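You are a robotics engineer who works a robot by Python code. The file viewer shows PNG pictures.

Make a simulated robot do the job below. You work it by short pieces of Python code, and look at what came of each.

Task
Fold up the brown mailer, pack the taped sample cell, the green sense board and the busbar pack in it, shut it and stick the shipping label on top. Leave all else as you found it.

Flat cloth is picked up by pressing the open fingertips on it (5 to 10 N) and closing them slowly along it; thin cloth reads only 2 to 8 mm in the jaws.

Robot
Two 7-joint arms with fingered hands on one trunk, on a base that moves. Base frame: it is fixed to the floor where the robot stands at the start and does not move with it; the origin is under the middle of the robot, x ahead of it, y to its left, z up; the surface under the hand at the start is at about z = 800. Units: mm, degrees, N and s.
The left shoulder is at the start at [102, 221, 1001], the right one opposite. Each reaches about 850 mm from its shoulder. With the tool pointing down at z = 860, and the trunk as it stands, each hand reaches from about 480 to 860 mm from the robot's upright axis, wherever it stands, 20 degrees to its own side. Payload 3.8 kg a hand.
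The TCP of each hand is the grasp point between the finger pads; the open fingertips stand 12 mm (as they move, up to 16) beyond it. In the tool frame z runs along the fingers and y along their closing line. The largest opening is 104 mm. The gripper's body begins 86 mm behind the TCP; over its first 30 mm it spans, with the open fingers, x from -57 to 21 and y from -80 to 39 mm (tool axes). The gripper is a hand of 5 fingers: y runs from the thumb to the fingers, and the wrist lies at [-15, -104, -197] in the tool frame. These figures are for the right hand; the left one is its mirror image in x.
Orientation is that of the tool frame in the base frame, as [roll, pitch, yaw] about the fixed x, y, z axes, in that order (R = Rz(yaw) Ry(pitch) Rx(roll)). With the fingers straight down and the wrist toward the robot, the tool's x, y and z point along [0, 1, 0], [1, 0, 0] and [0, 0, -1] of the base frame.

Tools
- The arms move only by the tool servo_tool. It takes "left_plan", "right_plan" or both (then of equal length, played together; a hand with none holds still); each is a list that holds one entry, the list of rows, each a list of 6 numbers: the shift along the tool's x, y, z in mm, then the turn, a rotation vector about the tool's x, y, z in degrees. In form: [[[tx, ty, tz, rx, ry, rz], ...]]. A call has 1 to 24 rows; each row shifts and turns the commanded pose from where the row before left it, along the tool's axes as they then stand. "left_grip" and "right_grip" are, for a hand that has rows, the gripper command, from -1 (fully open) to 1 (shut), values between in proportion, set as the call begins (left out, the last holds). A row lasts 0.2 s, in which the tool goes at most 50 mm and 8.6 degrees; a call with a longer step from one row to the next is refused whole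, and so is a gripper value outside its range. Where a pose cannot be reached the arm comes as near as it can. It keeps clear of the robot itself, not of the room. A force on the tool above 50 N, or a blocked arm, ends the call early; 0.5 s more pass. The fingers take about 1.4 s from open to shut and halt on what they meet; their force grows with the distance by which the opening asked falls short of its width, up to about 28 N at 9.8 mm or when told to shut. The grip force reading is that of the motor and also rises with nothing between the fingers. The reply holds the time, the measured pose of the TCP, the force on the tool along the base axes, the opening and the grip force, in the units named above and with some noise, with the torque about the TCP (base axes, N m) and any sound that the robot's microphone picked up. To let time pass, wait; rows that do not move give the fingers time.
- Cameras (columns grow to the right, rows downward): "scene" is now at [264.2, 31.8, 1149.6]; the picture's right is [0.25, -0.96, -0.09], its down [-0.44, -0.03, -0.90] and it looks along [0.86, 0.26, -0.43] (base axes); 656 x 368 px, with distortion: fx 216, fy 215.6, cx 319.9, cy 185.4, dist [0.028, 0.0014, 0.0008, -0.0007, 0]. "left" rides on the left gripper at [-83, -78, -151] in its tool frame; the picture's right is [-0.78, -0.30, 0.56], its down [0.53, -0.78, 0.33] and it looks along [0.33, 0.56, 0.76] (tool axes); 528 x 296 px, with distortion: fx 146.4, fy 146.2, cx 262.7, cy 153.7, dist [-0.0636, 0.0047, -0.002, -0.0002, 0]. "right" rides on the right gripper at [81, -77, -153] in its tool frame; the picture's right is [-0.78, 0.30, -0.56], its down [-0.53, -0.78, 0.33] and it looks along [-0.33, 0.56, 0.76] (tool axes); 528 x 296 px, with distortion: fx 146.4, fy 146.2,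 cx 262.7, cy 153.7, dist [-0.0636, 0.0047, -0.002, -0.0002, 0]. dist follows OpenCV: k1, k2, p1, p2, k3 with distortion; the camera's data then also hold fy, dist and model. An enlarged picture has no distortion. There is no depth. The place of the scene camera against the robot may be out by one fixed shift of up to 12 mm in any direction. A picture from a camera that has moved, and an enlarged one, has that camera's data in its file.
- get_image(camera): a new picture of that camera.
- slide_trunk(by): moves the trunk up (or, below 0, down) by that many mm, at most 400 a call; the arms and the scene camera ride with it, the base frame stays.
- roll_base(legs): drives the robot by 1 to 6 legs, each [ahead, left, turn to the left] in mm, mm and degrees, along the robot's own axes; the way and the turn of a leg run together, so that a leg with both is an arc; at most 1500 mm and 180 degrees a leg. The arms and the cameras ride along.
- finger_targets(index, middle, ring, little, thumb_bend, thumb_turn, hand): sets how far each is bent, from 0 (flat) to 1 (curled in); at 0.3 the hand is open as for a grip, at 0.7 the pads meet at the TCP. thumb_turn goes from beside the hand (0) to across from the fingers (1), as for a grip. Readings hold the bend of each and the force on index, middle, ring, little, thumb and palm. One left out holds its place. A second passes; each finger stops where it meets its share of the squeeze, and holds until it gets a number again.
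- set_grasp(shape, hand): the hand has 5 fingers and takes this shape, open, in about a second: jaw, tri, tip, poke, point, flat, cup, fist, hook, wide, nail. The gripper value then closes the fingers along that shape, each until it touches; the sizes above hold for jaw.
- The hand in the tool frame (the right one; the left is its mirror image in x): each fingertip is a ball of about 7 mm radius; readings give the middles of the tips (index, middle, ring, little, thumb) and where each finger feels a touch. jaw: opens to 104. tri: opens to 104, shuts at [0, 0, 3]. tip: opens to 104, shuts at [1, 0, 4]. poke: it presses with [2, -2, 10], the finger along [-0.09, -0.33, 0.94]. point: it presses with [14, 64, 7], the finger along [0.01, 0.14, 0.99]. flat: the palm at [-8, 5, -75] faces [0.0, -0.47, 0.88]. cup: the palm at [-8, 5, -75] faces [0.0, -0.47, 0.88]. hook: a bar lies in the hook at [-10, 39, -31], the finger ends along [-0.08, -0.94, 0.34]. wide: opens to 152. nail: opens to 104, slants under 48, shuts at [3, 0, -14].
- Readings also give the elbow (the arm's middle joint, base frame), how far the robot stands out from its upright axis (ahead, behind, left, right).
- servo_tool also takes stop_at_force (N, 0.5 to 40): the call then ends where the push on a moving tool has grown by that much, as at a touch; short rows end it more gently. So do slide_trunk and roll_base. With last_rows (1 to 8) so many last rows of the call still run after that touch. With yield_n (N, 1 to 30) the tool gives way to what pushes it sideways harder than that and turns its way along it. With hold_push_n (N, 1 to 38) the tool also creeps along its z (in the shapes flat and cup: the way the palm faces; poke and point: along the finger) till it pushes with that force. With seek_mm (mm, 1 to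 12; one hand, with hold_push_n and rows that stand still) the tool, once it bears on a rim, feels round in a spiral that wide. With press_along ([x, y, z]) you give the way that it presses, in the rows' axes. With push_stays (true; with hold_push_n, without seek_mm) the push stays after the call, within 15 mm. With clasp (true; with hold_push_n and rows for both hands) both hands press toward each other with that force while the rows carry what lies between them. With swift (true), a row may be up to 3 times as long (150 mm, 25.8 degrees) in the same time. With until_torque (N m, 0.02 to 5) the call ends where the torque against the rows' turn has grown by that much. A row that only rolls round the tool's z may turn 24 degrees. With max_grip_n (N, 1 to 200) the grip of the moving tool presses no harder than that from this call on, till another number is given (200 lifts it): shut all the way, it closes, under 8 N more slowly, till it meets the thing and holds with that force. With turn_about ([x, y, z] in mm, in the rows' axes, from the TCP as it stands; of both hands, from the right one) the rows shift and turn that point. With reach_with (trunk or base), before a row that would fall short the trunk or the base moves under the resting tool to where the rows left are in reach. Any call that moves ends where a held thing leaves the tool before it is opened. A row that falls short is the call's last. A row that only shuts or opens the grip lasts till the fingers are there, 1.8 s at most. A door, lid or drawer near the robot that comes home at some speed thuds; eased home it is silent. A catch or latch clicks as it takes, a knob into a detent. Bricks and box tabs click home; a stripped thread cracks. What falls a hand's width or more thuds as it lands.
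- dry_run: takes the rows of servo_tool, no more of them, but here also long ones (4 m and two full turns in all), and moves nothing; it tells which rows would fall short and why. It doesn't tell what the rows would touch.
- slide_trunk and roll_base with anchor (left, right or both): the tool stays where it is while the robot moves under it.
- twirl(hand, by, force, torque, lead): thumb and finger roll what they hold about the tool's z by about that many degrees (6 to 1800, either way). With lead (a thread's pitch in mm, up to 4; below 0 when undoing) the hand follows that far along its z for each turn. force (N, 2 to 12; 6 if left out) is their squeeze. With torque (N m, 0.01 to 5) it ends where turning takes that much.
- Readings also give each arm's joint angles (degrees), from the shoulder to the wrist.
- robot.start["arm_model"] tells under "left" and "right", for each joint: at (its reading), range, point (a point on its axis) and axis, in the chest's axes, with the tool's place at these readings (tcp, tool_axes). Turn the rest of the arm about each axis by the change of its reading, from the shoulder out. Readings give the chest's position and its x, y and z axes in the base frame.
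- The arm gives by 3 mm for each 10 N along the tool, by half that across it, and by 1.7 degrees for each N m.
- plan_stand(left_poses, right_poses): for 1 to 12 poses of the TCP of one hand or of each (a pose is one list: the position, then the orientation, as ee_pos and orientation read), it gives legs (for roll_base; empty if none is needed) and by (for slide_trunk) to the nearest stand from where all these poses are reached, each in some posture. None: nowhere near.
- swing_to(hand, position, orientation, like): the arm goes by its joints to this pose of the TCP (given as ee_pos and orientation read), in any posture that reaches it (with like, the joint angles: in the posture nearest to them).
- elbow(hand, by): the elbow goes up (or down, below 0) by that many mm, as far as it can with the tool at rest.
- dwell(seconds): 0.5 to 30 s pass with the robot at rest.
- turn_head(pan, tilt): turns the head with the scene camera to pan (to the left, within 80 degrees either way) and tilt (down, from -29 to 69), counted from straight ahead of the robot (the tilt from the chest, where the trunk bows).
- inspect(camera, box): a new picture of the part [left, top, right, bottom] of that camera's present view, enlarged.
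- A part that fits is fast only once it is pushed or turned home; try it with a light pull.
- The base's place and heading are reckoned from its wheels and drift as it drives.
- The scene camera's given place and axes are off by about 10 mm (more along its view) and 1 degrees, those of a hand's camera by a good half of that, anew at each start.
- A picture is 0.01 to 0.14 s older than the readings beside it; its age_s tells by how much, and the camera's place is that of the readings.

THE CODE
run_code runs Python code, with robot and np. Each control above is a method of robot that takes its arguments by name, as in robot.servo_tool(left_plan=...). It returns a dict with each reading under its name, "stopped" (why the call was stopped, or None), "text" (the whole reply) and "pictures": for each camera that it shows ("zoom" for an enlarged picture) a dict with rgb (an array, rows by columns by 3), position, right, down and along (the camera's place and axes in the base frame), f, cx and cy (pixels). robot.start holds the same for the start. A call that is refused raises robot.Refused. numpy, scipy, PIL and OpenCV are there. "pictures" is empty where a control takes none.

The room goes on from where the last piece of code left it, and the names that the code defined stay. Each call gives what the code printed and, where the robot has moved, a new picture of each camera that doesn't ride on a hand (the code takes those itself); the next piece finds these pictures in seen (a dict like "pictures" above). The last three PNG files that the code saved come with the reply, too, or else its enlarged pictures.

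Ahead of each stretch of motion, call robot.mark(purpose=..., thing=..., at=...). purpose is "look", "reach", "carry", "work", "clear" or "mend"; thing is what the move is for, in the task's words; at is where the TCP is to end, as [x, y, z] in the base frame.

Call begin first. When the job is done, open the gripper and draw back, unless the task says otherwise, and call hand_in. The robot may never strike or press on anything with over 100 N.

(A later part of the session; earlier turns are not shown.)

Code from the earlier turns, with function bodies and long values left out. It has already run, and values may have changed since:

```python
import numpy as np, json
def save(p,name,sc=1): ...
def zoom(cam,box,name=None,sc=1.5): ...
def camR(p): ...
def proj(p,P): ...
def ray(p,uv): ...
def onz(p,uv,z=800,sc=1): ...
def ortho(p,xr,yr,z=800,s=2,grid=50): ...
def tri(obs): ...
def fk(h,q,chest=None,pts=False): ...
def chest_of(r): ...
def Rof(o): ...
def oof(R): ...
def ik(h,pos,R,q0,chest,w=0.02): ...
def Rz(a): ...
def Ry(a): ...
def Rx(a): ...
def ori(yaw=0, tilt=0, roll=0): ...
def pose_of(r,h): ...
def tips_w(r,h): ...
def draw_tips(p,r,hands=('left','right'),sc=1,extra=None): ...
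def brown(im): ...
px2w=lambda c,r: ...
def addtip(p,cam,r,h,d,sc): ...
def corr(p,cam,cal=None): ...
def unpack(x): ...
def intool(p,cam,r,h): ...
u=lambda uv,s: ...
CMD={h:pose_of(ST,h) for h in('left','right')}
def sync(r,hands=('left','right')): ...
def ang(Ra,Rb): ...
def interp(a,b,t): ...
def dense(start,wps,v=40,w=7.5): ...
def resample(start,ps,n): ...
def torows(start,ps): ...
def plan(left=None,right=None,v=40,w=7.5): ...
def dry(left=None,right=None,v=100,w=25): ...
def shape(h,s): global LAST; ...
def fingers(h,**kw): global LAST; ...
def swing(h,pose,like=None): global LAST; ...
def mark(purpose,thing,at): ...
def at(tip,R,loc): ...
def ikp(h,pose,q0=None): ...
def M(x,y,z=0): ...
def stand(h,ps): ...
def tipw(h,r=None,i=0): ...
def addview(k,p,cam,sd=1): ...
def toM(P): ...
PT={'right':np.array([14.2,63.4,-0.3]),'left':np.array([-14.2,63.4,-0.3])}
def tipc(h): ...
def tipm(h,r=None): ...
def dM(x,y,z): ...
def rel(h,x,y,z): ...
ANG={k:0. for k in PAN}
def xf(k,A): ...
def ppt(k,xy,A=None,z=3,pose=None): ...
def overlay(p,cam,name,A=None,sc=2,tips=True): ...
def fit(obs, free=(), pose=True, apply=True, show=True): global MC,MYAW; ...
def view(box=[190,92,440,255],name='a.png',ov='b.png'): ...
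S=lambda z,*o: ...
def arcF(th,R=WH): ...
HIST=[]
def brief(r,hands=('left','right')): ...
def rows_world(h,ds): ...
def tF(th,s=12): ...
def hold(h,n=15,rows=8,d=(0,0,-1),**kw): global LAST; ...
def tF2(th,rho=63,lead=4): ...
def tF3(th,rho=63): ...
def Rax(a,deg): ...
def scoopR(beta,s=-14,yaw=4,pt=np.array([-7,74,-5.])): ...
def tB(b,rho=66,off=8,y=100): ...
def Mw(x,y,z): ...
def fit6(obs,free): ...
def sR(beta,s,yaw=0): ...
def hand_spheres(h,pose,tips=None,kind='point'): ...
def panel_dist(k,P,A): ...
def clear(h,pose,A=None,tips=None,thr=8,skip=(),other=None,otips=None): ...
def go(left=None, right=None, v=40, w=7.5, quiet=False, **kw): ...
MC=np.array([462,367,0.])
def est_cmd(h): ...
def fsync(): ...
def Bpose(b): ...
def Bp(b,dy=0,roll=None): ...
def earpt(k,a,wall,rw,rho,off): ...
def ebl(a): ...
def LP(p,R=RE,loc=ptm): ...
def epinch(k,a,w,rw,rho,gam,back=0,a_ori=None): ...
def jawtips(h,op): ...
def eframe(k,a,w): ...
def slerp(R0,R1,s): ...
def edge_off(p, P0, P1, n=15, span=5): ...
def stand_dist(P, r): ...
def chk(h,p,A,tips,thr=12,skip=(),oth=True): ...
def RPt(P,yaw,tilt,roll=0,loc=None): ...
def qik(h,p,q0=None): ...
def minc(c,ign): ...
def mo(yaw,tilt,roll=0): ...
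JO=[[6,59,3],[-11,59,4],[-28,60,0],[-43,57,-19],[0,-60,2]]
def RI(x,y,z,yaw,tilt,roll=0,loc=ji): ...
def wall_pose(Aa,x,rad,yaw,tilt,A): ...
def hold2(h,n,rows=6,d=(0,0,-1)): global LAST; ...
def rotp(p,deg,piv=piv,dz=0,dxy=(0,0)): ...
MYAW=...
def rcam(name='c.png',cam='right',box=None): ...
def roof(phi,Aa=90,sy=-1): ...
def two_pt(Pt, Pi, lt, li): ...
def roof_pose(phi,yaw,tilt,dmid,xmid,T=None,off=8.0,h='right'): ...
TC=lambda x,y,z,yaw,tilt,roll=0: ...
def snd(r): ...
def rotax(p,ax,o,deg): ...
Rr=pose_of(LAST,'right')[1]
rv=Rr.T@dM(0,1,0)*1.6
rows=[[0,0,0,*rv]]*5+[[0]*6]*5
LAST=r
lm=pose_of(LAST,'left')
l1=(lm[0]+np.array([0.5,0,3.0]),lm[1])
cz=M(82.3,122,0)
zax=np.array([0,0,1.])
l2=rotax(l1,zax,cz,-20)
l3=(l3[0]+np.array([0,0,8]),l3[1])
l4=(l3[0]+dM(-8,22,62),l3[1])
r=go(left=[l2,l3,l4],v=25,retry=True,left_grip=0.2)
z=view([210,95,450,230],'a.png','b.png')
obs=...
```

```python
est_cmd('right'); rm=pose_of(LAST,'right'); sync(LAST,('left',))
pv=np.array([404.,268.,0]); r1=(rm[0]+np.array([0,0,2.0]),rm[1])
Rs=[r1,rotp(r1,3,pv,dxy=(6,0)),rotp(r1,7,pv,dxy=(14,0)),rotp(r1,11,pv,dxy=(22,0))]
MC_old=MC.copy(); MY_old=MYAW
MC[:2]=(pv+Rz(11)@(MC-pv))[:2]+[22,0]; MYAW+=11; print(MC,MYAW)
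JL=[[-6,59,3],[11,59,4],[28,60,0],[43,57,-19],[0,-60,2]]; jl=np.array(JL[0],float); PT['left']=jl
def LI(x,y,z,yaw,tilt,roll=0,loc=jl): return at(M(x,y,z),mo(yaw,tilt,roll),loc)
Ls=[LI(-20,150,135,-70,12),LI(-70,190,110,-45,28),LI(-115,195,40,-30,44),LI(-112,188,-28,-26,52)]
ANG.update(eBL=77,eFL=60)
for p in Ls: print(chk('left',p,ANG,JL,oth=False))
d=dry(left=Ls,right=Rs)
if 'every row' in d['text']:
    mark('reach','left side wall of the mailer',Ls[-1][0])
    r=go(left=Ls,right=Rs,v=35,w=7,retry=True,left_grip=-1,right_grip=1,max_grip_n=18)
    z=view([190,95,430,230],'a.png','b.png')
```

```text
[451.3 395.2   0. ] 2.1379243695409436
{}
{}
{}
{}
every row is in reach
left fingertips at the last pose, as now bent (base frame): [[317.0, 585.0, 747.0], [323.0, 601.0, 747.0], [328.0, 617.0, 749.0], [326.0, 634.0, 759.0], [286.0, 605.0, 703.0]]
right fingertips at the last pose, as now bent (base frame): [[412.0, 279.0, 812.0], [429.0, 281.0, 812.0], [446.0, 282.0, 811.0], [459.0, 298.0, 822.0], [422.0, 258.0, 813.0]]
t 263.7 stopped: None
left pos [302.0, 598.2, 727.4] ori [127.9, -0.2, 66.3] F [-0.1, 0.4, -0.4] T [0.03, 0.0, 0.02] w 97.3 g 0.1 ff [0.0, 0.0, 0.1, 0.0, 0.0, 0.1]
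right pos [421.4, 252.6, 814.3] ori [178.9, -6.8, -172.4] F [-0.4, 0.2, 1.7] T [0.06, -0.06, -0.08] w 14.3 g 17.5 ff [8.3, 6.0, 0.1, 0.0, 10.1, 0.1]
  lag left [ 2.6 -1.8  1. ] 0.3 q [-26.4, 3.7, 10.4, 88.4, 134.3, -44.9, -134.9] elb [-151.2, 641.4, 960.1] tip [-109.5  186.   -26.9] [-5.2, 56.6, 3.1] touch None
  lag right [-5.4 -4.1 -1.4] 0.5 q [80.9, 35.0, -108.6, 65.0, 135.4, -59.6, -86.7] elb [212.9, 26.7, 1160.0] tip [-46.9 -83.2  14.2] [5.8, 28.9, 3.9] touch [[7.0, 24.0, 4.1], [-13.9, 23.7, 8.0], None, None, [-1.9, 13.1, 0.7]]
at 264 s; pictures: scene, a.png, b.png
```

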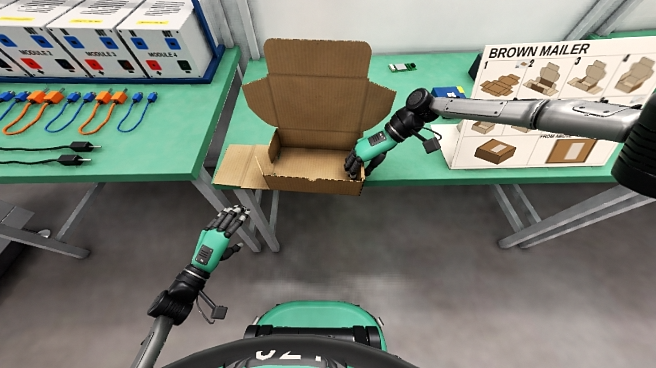

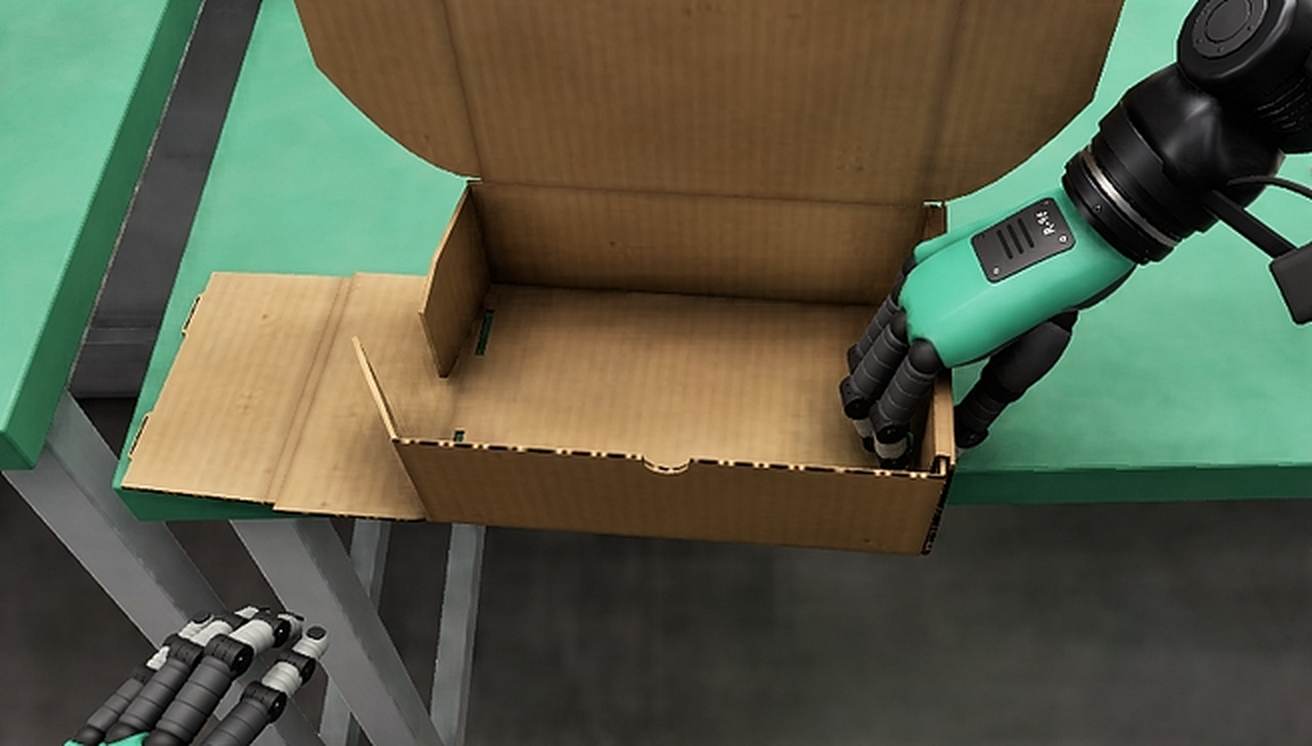

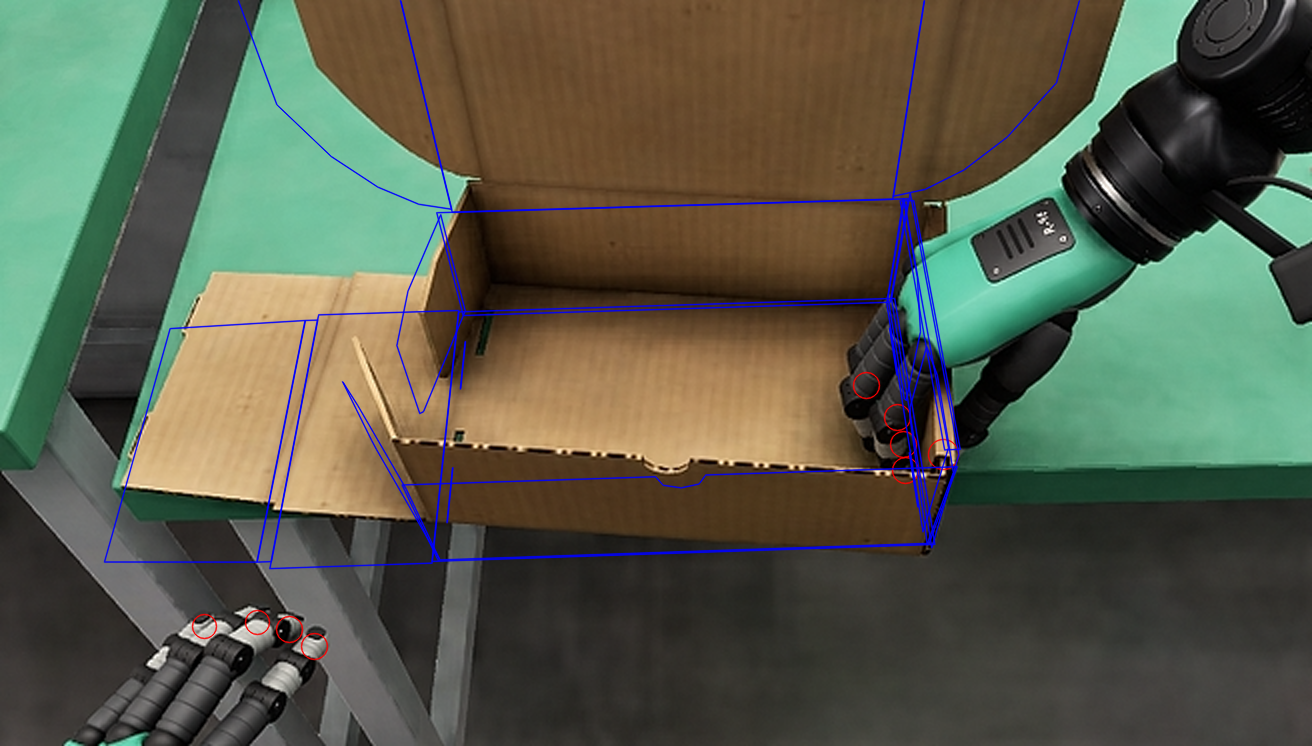

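```python
obs=S(z,('IL',(-76.3,286.5),(121,485)),('IL',(76.3,286.5),(213,272)),('AL',(-83.3,204),(274,508)),('AL',(83.3,204),(355,273)),('base',(26,119),(480,355)),('base',(60,119),(490,311)),('base',(-26,119),(460,431)),('base',(-82.3,124.5),(427,520)),('base',(-82.3,-124.5),(924,554)),('F',(-159.6,122),(396,439)),('F',(-159.6,0),(667,457)),('dR',(228.6,-183),(1092,102)),('dL',(228.6,183),(317,67)),('eBL',(88.3,200),(444,377)),('eBL',(142.6,200),(421,316)),('eFL',(-142.6,200),(355,338)))
fit(obs,free=('B','F','eBL','eFL'))
sync(LAST); rm=CMD['right']
jt=np.array(JO[4],float)
def RT(x,y,z,yaw,tilt,roll=0): return at(M(x,y,z),mo(yaw,tilt,roll),jt)
Rw=[(rm[0]+np.array([0,0,35.]),rm[1]),(rm[0]+dM(0,0,98),slerp(rm[1],mo(90,0),0.7)),RT(-18,-90,112,90,4),RT(-16,30,95,90,16),RT(-16,66,60,90,22),RT(-16,67,15,90,22)]
for p in Rw: print([toM(p[0]+p[1]@np.array(q)) for q in (JO[0],JO[4])],chk('right',p,ANG,JO,thr=14))
d=dry(right=Rw)
if 'every row' in d['text']:
    mark('reach','left ears of the mailer',Rw[-1][0])
    r=go(right=Rw[:5],v=35,retry=True,right_grip=-1)
    print([toM(q) for q in tips_w(r,'right')])
    z=view([190,95,430,230],'a.png','b.png')
```

```text
pose [460.4 390.7  -4.8] {'B': np.float64(90.9), 'F': np.float64(85.1), 'eBL': np.float64(79.7), 'eFL': np.float64(58.8)} res [-0.4  1.6  0.  -0.1 -0.4  1.2 -0.3 -1.1 -0.4  0.2  0.4 -0.8  0.4 -0.2  0.4 -0.4 -0.  -0.1  0.4  0.1 -0.1 -0.  -0.5  1.8  0.7 -0.1 -0.5  1.1  0.6 -2.1 -0.2 -0.5]
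[array([-46. , -84.6,  49.2]), array([ -14.8, -199.5,   47.2])] {'SR:f0': 10, 'SR:t0': 10, 'IR:f0': 10, 'IR:t0': 10}
[array([-37.2, -82.4, 110.7]), array([ -23.5, -200.8,  111.1])] {}
[array([-24. ,  28.8, 119.3]), array([-18., -90., 112.])] {}
[array([-22. , 144.7, 126.8]), array([-16.,  30.,  95.])] {}
[array([-22. , 176.7, 103.7]), array([-16.,  66.,  60.])] {}
[array([-22. , 177.7,  58.7]), array([-16.,  67.,  15.])] {'base:thtip': 4, 'eFL:f0': 10, 'eFL:t0': -3, 'eFL:t1': 11, 'table:thtip': 7}
every row is in reach
right fingertips at the last pose, as now bent (base frame): [[450.0, 543.0, 844.0], [466.0, 538.0, 844.0], [482.0, 536.0, 846.0], [498.0, 545.0, 863.0], [454.0, 522.0, 839.0]]
t 269.7 stopped: None
right pos [453.5, 514.2, 881.3] ori [158.4, -0.1, 175.4] F [0.2, -0.3, -1.0] T [0.0, 0.02, 0.02] w 95.3 g 0.2 ff [0.1, 0.0, 0.1, 0.1, 0.0, 0.0]
  lag right [-1.   1.7 -2. ] 0.5 q [75.1, 15.8, -96.0, 64.4, 137.4, -34.3, -74.0] elb [239.1, 121.2, 1129.7] tip [-23.3 178.4 101.2] [6.0, 57.1, 3.3] touch None
  other left [0.2, 0.8, -0.1] [-140.6  175.3  -27.3]
[array([-23.3, 176.7, 100.3]), array([ -6.2, 179.3, 100.9]), array([ 10.3, 178.5, 104.2]), array([ 25.7, 168.8, 121.4]), array([-16.6,  67.5,  60.2])]
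at 270 s; pictures: scene, a.png, b.png
```

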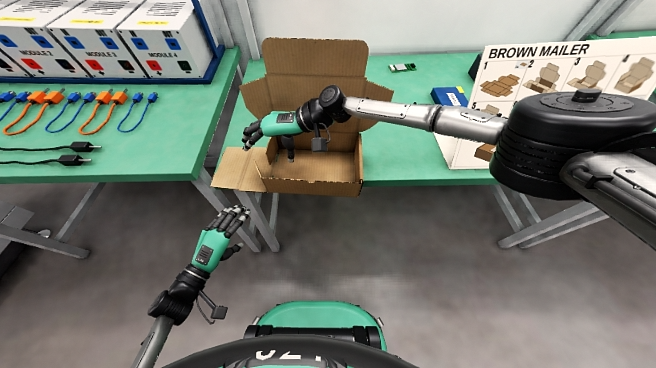

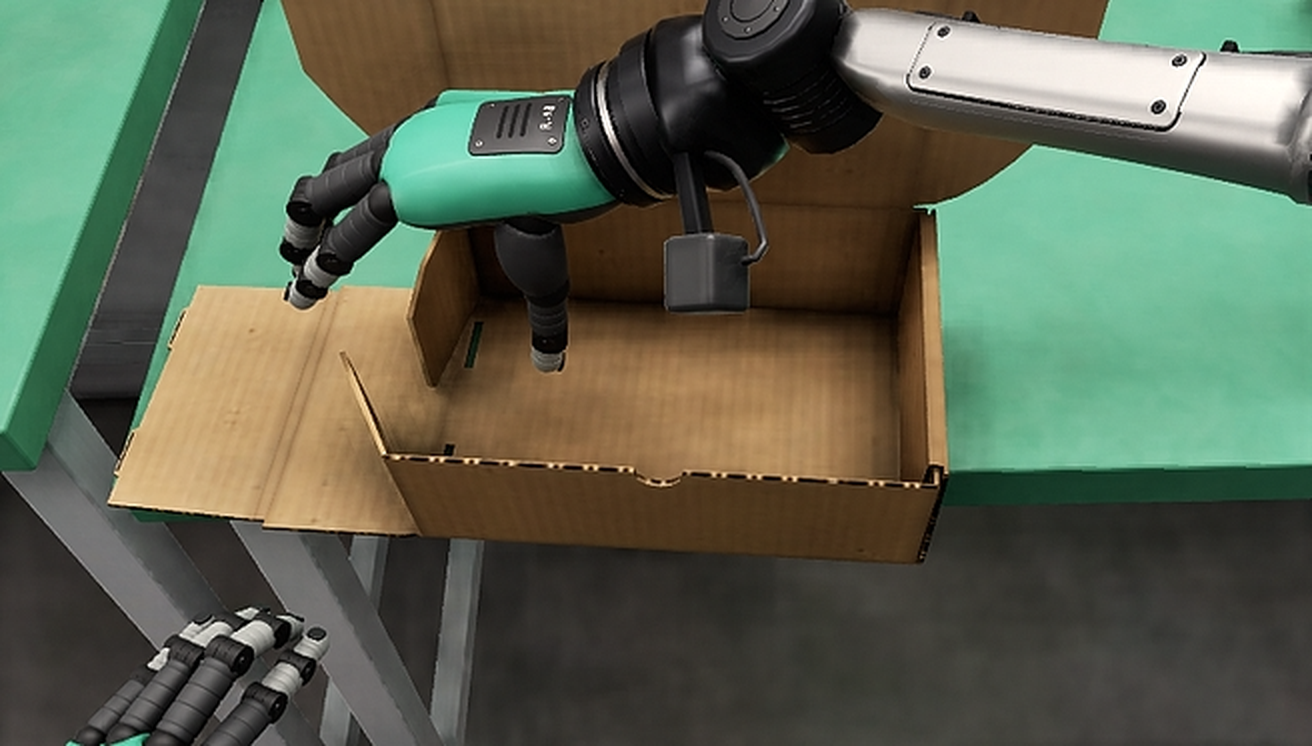

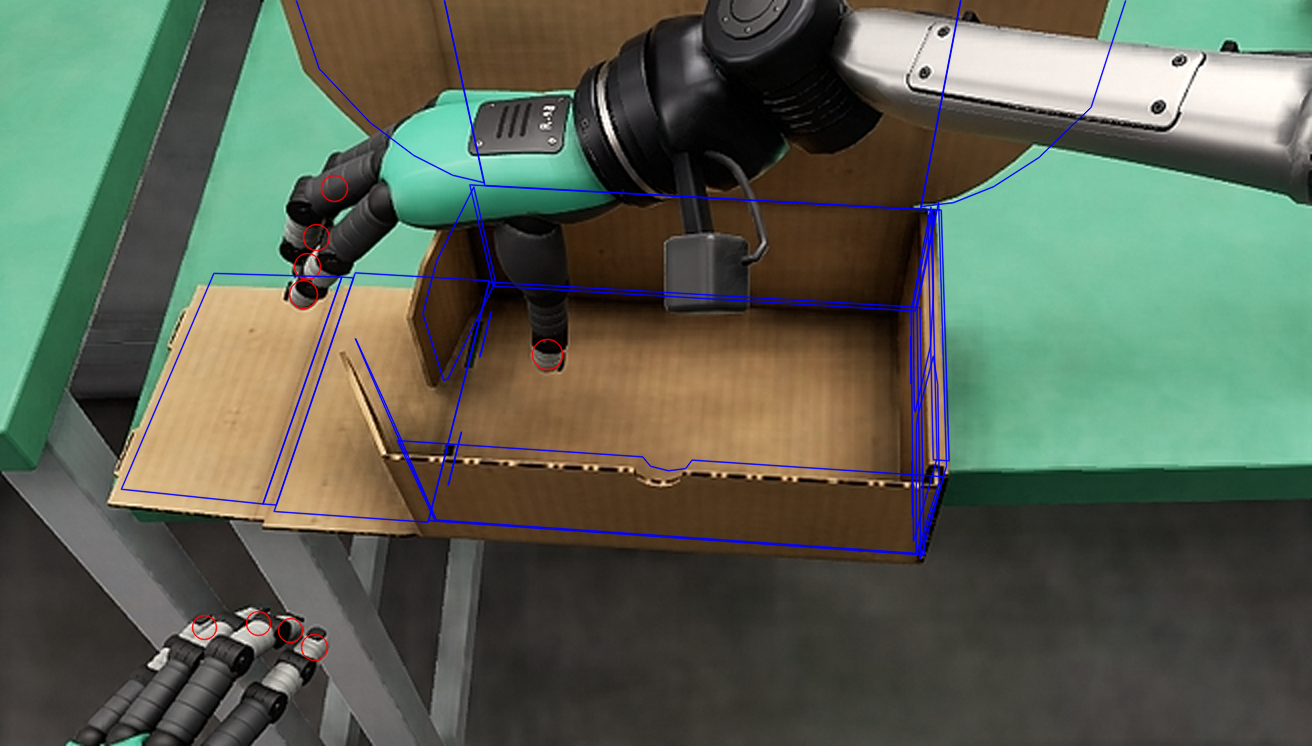

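```python
obs=S(z,('IL',(-76.3,286.5),(109,502)),('IL',(76.3,286.5),(198,286)),('AL',(-83.3,204),(263,526)),('AL',(83.3,204),(341,286)),('base',(26,119),(468,367)),('base',(60,119),(479,323)),('base',(-26,119),(449,445)),('base',(-82.3,124.5),(418,535)),('base',(-82.3,-124.5),(921,562)),('F',(-159.6,122),(385,455)),('F',(-159.6,0),(659,469)),('dL',(228.6,183),(304,71)),('eBL',(88.3,200),(431,386)),('eBL',(142.6,200),(409,322)),('eFL',(-142.6,200),(343,352)))
fit(obs,free=('B','F','eBL','eFL'))
sync(LAST,('right',))
p=RT(-16,72,15,90,21); print(chk('right',p,ANG,JO,thr=14),[toM(p[0]+p[1]@np.array(q)) for q in JO])
print(toM(ppt('eFL',(-142.6,200))),toM(ppt('eBL',(142.6,200))))
mark('reach','left ears of the mailer',p[0])
r=go(right=[p],v=16,retry=True)
r=hold2('right',12,7)
print([toM(q) for q in tips_w(r,'right')],r['right_finger forces'])
mark('work','left ears of the mailer',p[0])
fingers('right',index=0.76,middle=0.76,ring=0.76,little=0.76)
print([toM(q) for q in tips_w(LAST,'right')],LAST['right_contact_force'])
ANG.update(eBL=100,eFL=100)
z=view([190,95,430,230],'a.png','b.png'); pr=rcam()
```

```text
pose [454.2 395.6  -3.9] {'B': np.float64(88.7), 'F': np.float64(85.1), 'eBL': np.float64(79.6), 'eFL': np.float64(59.0)} res [-1.   2.4  0.2  0.2 -0.4  0.5  0.1 -1.2  0.1  0.4 -0.  -1.   0.8 -0.6  0.2 -0.5 -1.8  0.1  0.6 -0.1 -0.2  0.2  0.6  1.  -0.2  1.2  0.2 -2.  -0.1 -0.2]
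{'base:thtip': 4, 'eFL:f0': 8, 'eFL:t0': 0, 'eFL:t1': 13, 'table:thtip': 7} [array([-22. , 183.5,  56.7]), array([ -5. , 183.8,  55.8]), array([ 12. , 183.3,  59.9]), array([ 27. , 173.7,  76.5]), array([-16.,  72.,  15.])]
[[-20.  160.9  67.3]] [[  6.7 134.6  63.6]]
t 271.8 stopped: None
right pos [445.7, 525.0, 837.1] ori [159.0, -0.1, 176.5] F [0.6, -0.7, 0.3] T [-0.02, -0.02, 0.03] w 95.3 g 0.1 ff [0.1, 0.0, 0.0, 0.0, 0.1, 0.1]
  lag right [-1.2  1.3 -0.3] 0.4 q [70.3, 11.2, -95.4, 56.9, 138.5, -35.4, -80.3] elb [227.5, 145.4, 1104.1] tip [-23.6 184.6  56.5] [6.0, 57.1, 3.3] touch None
  other left [-0.3, -0.1, 0.4] [-131.1  174.5  -27.3]
t 274.0 stopped: None
right pos [447.0, 521.6, 832.1] ori [160.1, 0.0, 176.4] F [0.0, -2.6, 12.1] T [-0.81, 0.08, 0.01] w 92.0 g 0.1 ff [0.2, 0.0, 0.0, 0.0, 12.6, 0.0]
[array([-22. , 180. ,  49.4]), array([ -4.9, 182.6,  50. ]), array([ 11.6, 181.9,  53.4]), array([ 26.9, 172.8,  70.9]), array([-16.5,  70.3,  12.4])] [0.2, 0.0, 0.0, 0.0, 12.6, 0.0]
right [[8.6, 23.1, 6.1], [-10.8, 21.7, 0.9], [-29.8, 21.4, 1.4], [-47.8, 22.7, -8.7], [1.3, -58.4, 1.1]] [0.56, 0.61, 0.58, 0.56, 0.38, 0.98] [0.4, 0.0, 0.0, 0.3, 11.3, 0.0] None
[array([-23. , 149.2,  35.6]), array([ -3.6, 146.3,  40. ]), array([ 15.4, 146.2,  39.4]), array([ 33.4, 144.1,  49.4]), array([-15.3,  70.9,  12.7])] [-0.1, -2.8, 11.8]
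at 278 s; pictures: scene, a.png, b.png, c.png
```

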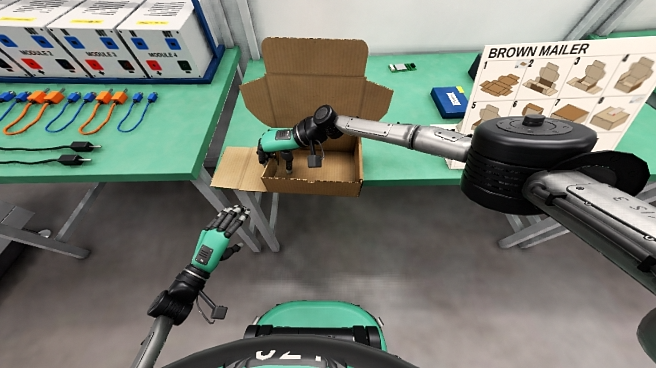

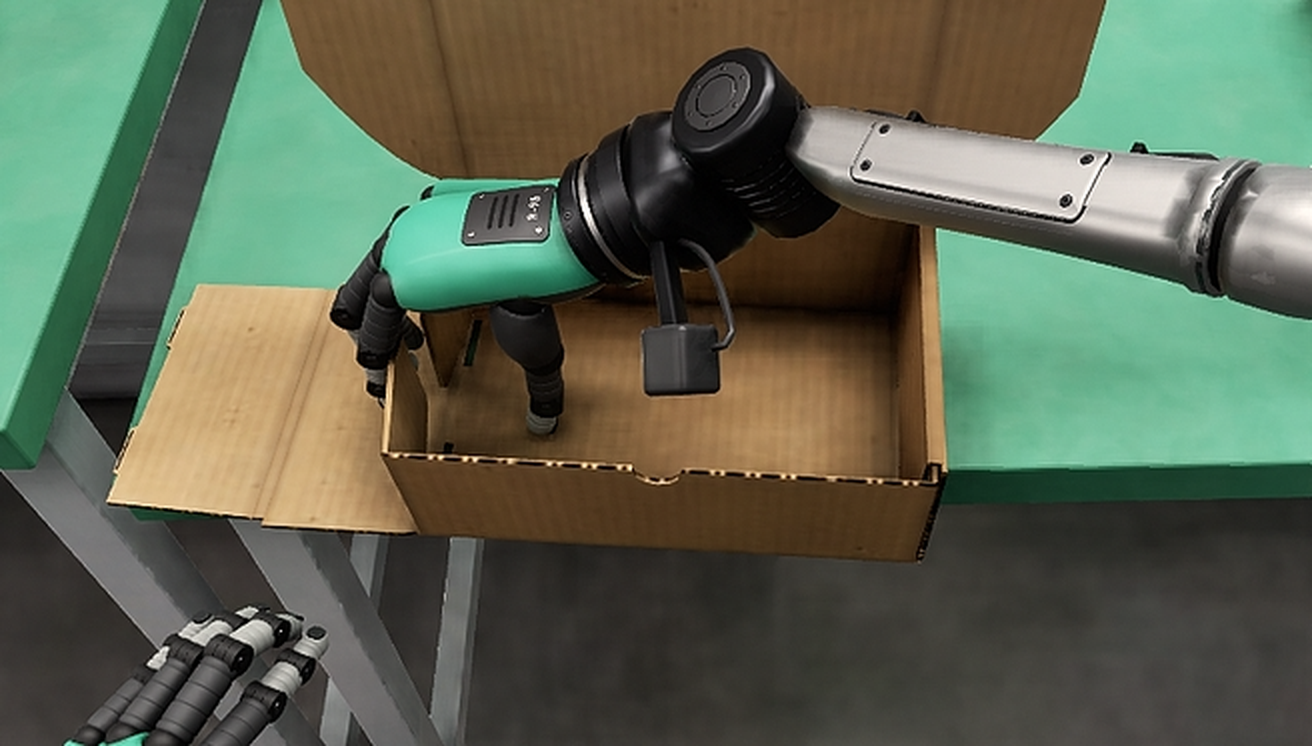

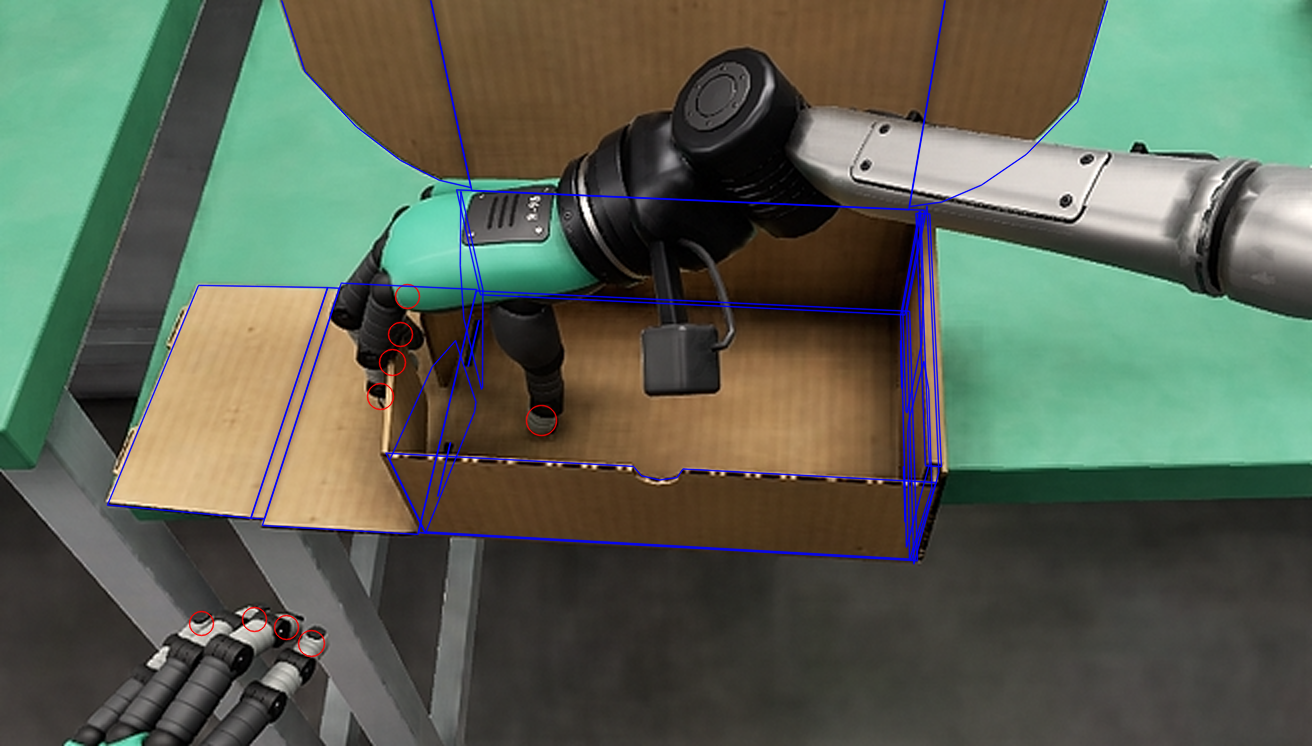

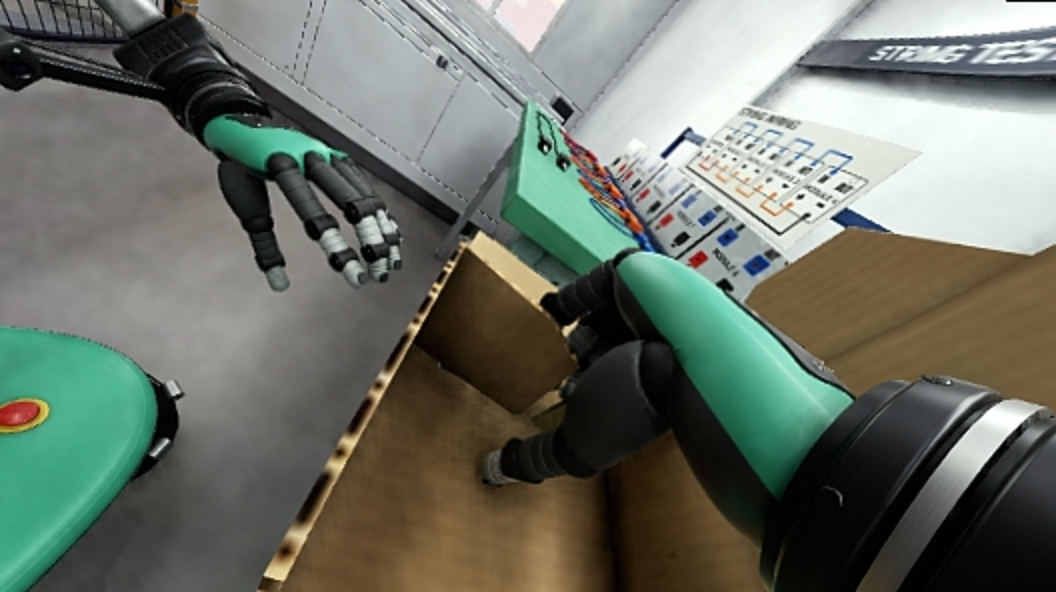

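```python
sync(LAST,('left',))
def wall_poseL(Aa,x,rad,yaw,tilt,A,T=JL):
    a=np.radians(Aa); A=dict(A); A['AL']=Aa
    for off in np.arange(6,60,1.):
        y=124.5+rad*np.cos(a)+off*np.sin(a); zz=3+rad*np.sin(a)-off*np.cos(a)
        p=LI(x,y,zz,yaw,tilt); c=clear('left',p,A,T,thr=1)
        if min([v for k,v in c.items() if k[:2] in('AL','SL','IL')]+[9])>=0: return p,A,off
for x in (-66,):
    p0,A,off=wall_poseL(-3,x,50,-14,54,ANG); print(off,[np.round(p0[0]+p0[1]@np.array(q)) for q in JL],chk('left',p0,ANG,JL,thr=12))
mark('reach','left side wall of the mailer',p0[0])
r=go(left=[p0],v=20,retry=True)
print([toM(q) for q in tips_w(LAST,'right')],LAST['right_contact_force'],LAST['right_bend'],LAST['right_finger forces'])
z=view([190,95,430,230],'a.png','b.png')
```

```text
32.0 [array([400., 572., 767.]), array([406., 588., 767.]), array([409., 605., 770.]), array([397., 625., 779.]), array([335., 600., 672.])] {'AL:f1': 3, 'AL:t1': 3, 'AL:f2': 6, 'AL:t2': 6, 'SL:f1': 7, 'SL:t1': 7, 'SL:f2': 6, 'SL:t2': 4, 'IL:f1': 11, 'IL:t1': 11, 'IL:f2': 6, 'IL:t2': 4, 'IL:t3': 6}
t 279.6 stopped: stopped in row 3 (right hand): the held thing left the tool; the commanded pose is now the measured one
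left pos [326.7, 596.3, 725.4] ori [127.2, 0.1, 68.4] F [0.1, 0.3, -0.5] T [0.0, 0.0, 0.0] w 97.3 g 0.0 ff [0.0, 0.1, 0.0, 0.0, 0.0, 0.1]
  lag left [0. 0. 0.] 0.0 q [-22.4, 1.3, 11.1, 85.6, 133.0, -43.9, -135.3] elb [-134.1, 628.6, 954.1] tip [-106.4  174.3  -28.4] [-5.2, 56.6, 3.1] touch None
  other right [0.3, -0.3, 1.7] [-19.8 183.6  50.1]
t 280.6 stopped: stopped in row 1 (right hand): the held thing left the tool; the commanded pose is now the measured one
left pos [326.7, 596.0, 725.4] ori [127.1, 0.1, 68.3] F [0.1, -0.6, 0.2] T [0.0, -0.02, -0.03] w 97.3 g 0.0 ff [0.1, 0.1, 0.0, 0.1, 0.1, 0.0]
  lag left [0. 0. 0.] 0.0 q [-22.3, 1.0, 11.4, 85.4, 132.7, -44.3, -135.3] elb [-133.3, 627.5, 949.0] tip [-106.5  174.   -28.3] [-5.2, 56.6, 3.1] touch None
  other right [-0.2, 0.7, 0.7] [-18.5 181.9  50.3]
t 281.8 stopped: stopped in row 3 (right hand): the held thing left the tool; the commanded pose is now the measured one
left pos [339.8, 593.8, 724.5] ori [126.5, 0.1, 69.3] F [-0.3, -0.4, 0.5] T [-0.03, 0.0, -0.05] w 97.3 g 0.0 ff [0.1, 0.1, 0.0, 0.0, 0.0, 0.0]
  lag left [0. 0. 0.] 0.0 q [-20.0, -0.4, 11.9, 83.7, 132.0, -44.0, -135.9] elb [-122.2, 619.7, 948.9] tip [-93.4 173.4 -28.8] [-5.2, 56.6, 3.1] touch None
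  other right [0.0, 0.9, 1.4] [-18.6 182.1  50.5]
t 283.0 stopped: None
left pos [363.7, 588.2, 721.7] ori [125.3, -0.3, 72.2] F [-9.9, 1.3, 2.1] T [0.0, -0.6, 0.22] w 97.3 g 0.0 ff [0.0, 0.1, 11.4, 0.0, 0.0, 0.0]
  lag left [-2.9 -1.4  0.2] 0.8 q [-16.1, -1.1, 10.4, 79.5, 136.7, -42.1, -141.7] elb [-107.1, 616.6, 943.2] tip [-69.4 171.1 -30.9] [-5.2, 56.6, 3.1] touch [None, None, [29.3, 61.0, 6.7], None, None]
  other right [-0.8, 0.1, -0.3] [-21.9 184.2  50.4]
[array([-20.7, 119.8,  36. ]), array([ -5.7, 120.9,  38.3]), array([ 10.5, 119.3,  42.6]), array([ 21.4, 117.7,  51.3]), array([-16.5,  77.8,  13.3])] [-0.8, 0.1, -0.3] [0.76, 0.76, 0.76, 0.76, 0.41, 0.98] [0.3, 0.0, 0.0, 0.1, 0.0, 0.0]
at 284 s; pictures: scene, a.png, b.png
```

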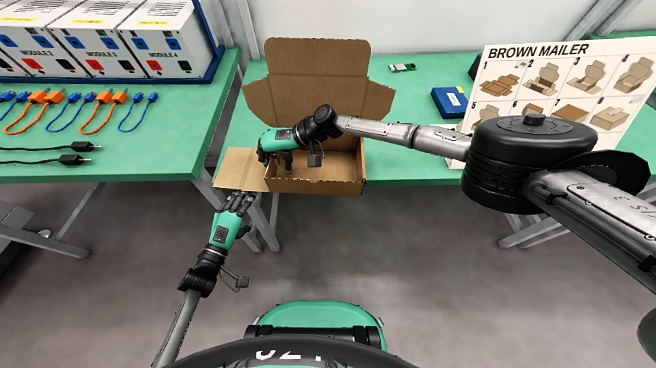

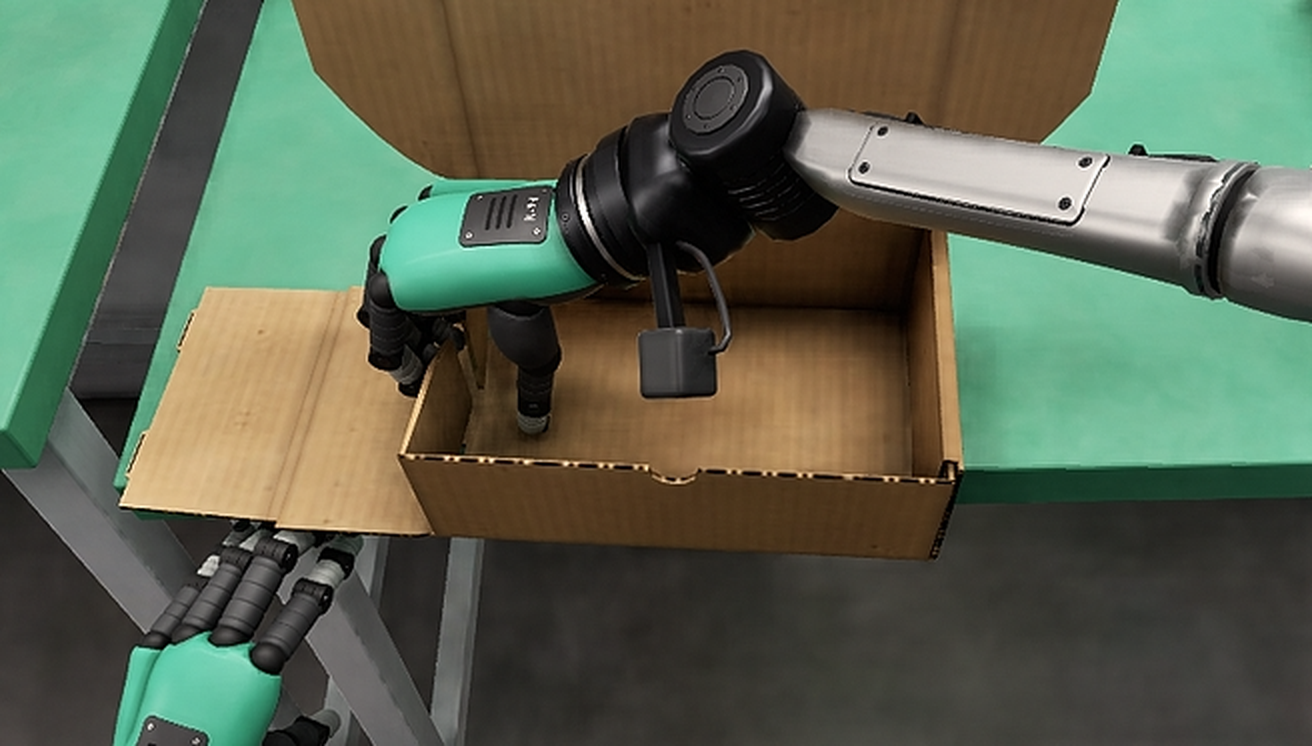

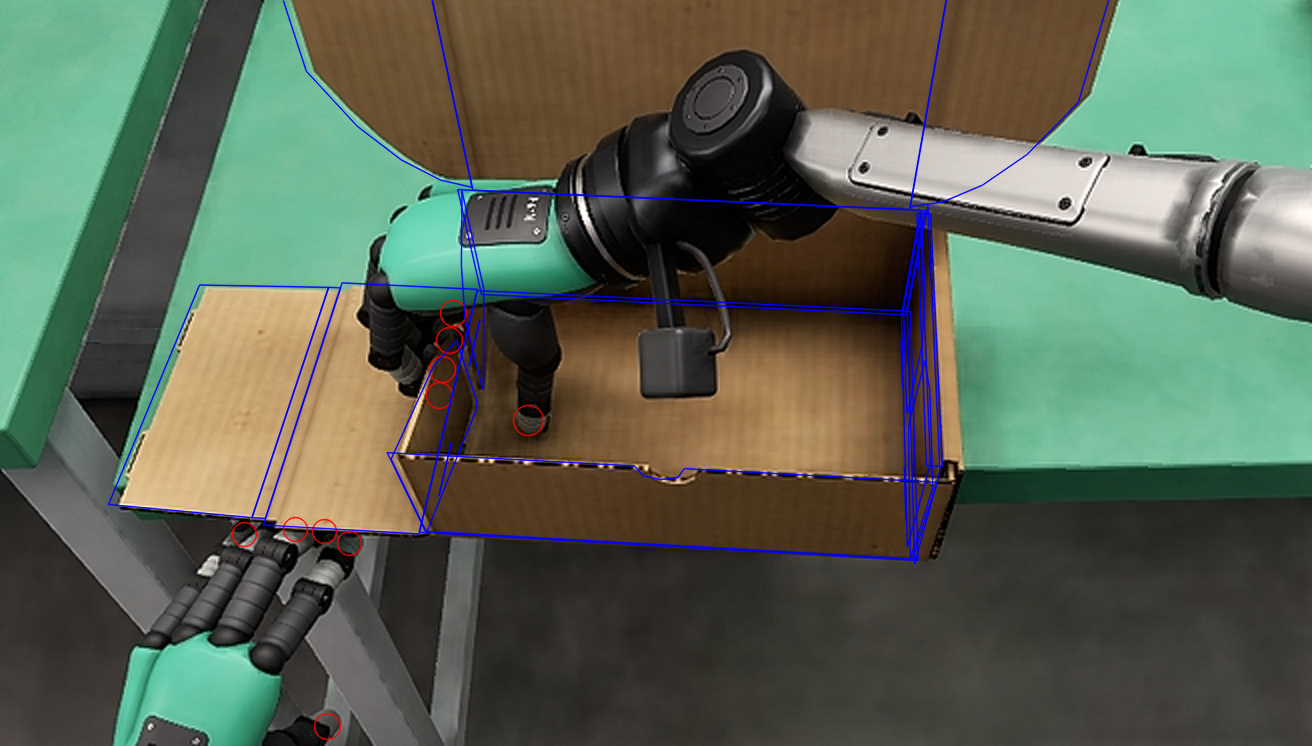

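```python
obs=S(z,('IL',(-76.3,286.5),(119,504)),('IL',(76.3,286.5),(206,288)),('AL',(-83.3,204),(275,527)),('AL',(83.3,204),(352,287)),('base',(-82.3,124.5),(431,534)),('base',(-82.3,-124.5),(933,559)),('F',(-159.6,122),(400,455)),('F',(-159.6,0),(674,468)),('dL',(228.6,183),(314,73)),('dR',(228.6,-183),(1090,97)))
fit(obs,free=('B','F')); ANG.update(eBL=95,eFL=95)
mark('mend','left side wall of the mailer',CMD['left'][0]+np.array([-9,0,4]))
lm=pose_of(LAST,'left')
try: r=go(left=[(lm[0]+np.array([-5.5,0,4]),lm[1])],v=10,retry=True)
except Exception as e: print(e)
Tr=LAST['right_fingertips']; rm=pose_of(LAST,'right'); thw=rm[0]+rm[1]@np.array(Tr[4])
for dt in (0,8,14,18):
    p=rotax(rm,dM(1,0,0),thw,dt)
    for Aa in range(50,95,2):
        A=dict(ANG);A['AL']=Aa; c=clear('right',p,A,Tr,thr=1)
        if any(k[:2] in('AL','SL','IL') for k in c): break
    print(dt,Aa,toM(p[0]+p[1]@np.array(Tr[0])),{k:v for k,v in clear('right',p,ANG,Tr,thr=12).items() if k[0]!='e'})
```

```text
pose [454.1 389.7  -3.4] {'B': np.float64(88.5), 'F': np.float64(84.8)} res [ 0.1  2.4  0.5 -0.2  0.   0.4 -1.3 -1.4  0.3 -0.1 -1.  -0.3  0.5  0.1 -0.   0.   1.2 -0.4 -0.7  1.1]
t 284.7 stopped: None
left pos [359.9, 588.6, 724.9] ori [125.1, -0.6, 72.5] F [-2.6, -0.3, -0.1] T [0.0, -0.1, 0.03] w 97.3 g 0.1 ff [0.0, 0.1, 2.9, 0.0, 0.0, 0.0]
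  lag left [ 1.7  0.4 -0.8] 0.5 q [-17.4, -1.6, 10.7, 81.1, 136.6, -42.3, -141.9] elb [-111.1, 611.3, 943.3] tip [-72.2 177.8 -27.6] [-5.2, 56.6, 3.1] touch [None, None, [35.5, 69.3, 5.6], None, None]
  other right [-0.3, 0.7, 0.4] [-19.1 188.4  50. ]
0 62 [-18.5 124.   35.6] {'base:thtip': 2, 'table:thtip': 5}
8 70 [-18.5 120.4  41.2] {'base:thtip': 2, 'table:thtip': 5}
14 76 [-18.5 117.2  45.1] {'base:thtip': 2, 'table:thtip': 5}
18 80 [-18.5 114.9  47.5] {'base:thtip': 2, 'table:thtip': 5}
at 285 s; pictures: scene
```

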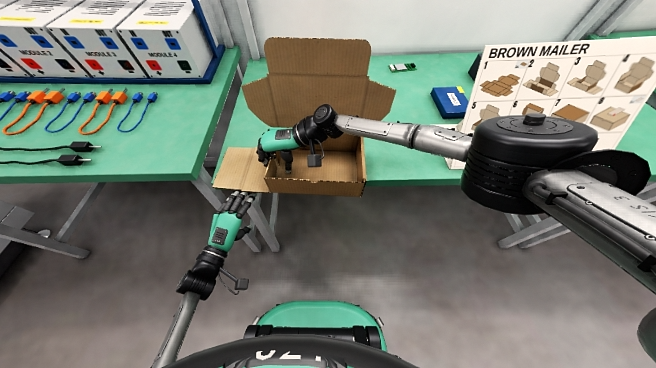

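```python
rv=rm[1].T@dM(1,0,0)*3.2
mark('work','hold the mailer and its left ears',rm[0])
r=robot.servo_tool(right_plan=[[[0]*6]*2+[[0,0,0,*rv]]*5+[[0]*6]*3],hold_push_n=13,press_along=list(rm[1].T@np.array([0,0,-1.])),turn_about=list(Tr[4]),push_stays=True); LAST=r; HIST.append(r); brief(r,('right',))
print([toM(q) for q in tips_w(r,'right')],r['right_finger forces'])
z=view([190,95,430,230],'a.png','b.png')
```

```text
t 287.9 stopped: None
right pos [449.8, 513.2, 844.3] ori [145.5, -0.2, 176.2] F [0.0, -3.6, 13.6] T [-0.78, 0.1, 0.02] w 31.7 g 7.3 ff [0.4, 0.0, 0.1, 0.4, 13.6, 0.0]
[array([-17.3, 112.6,  45.4]), array([ -1.7, 115.1,  48.3]), array([ 14.5, 112.3,  52. ]), array([ 24.6, 107.3,  59.8]), array([-13.5,  81. ,  13.3])] [0.4, 0.0, 0.1, 0.4, 13.6, 0.0]
at 289 s; pictures: scene, a.png, b.png
```

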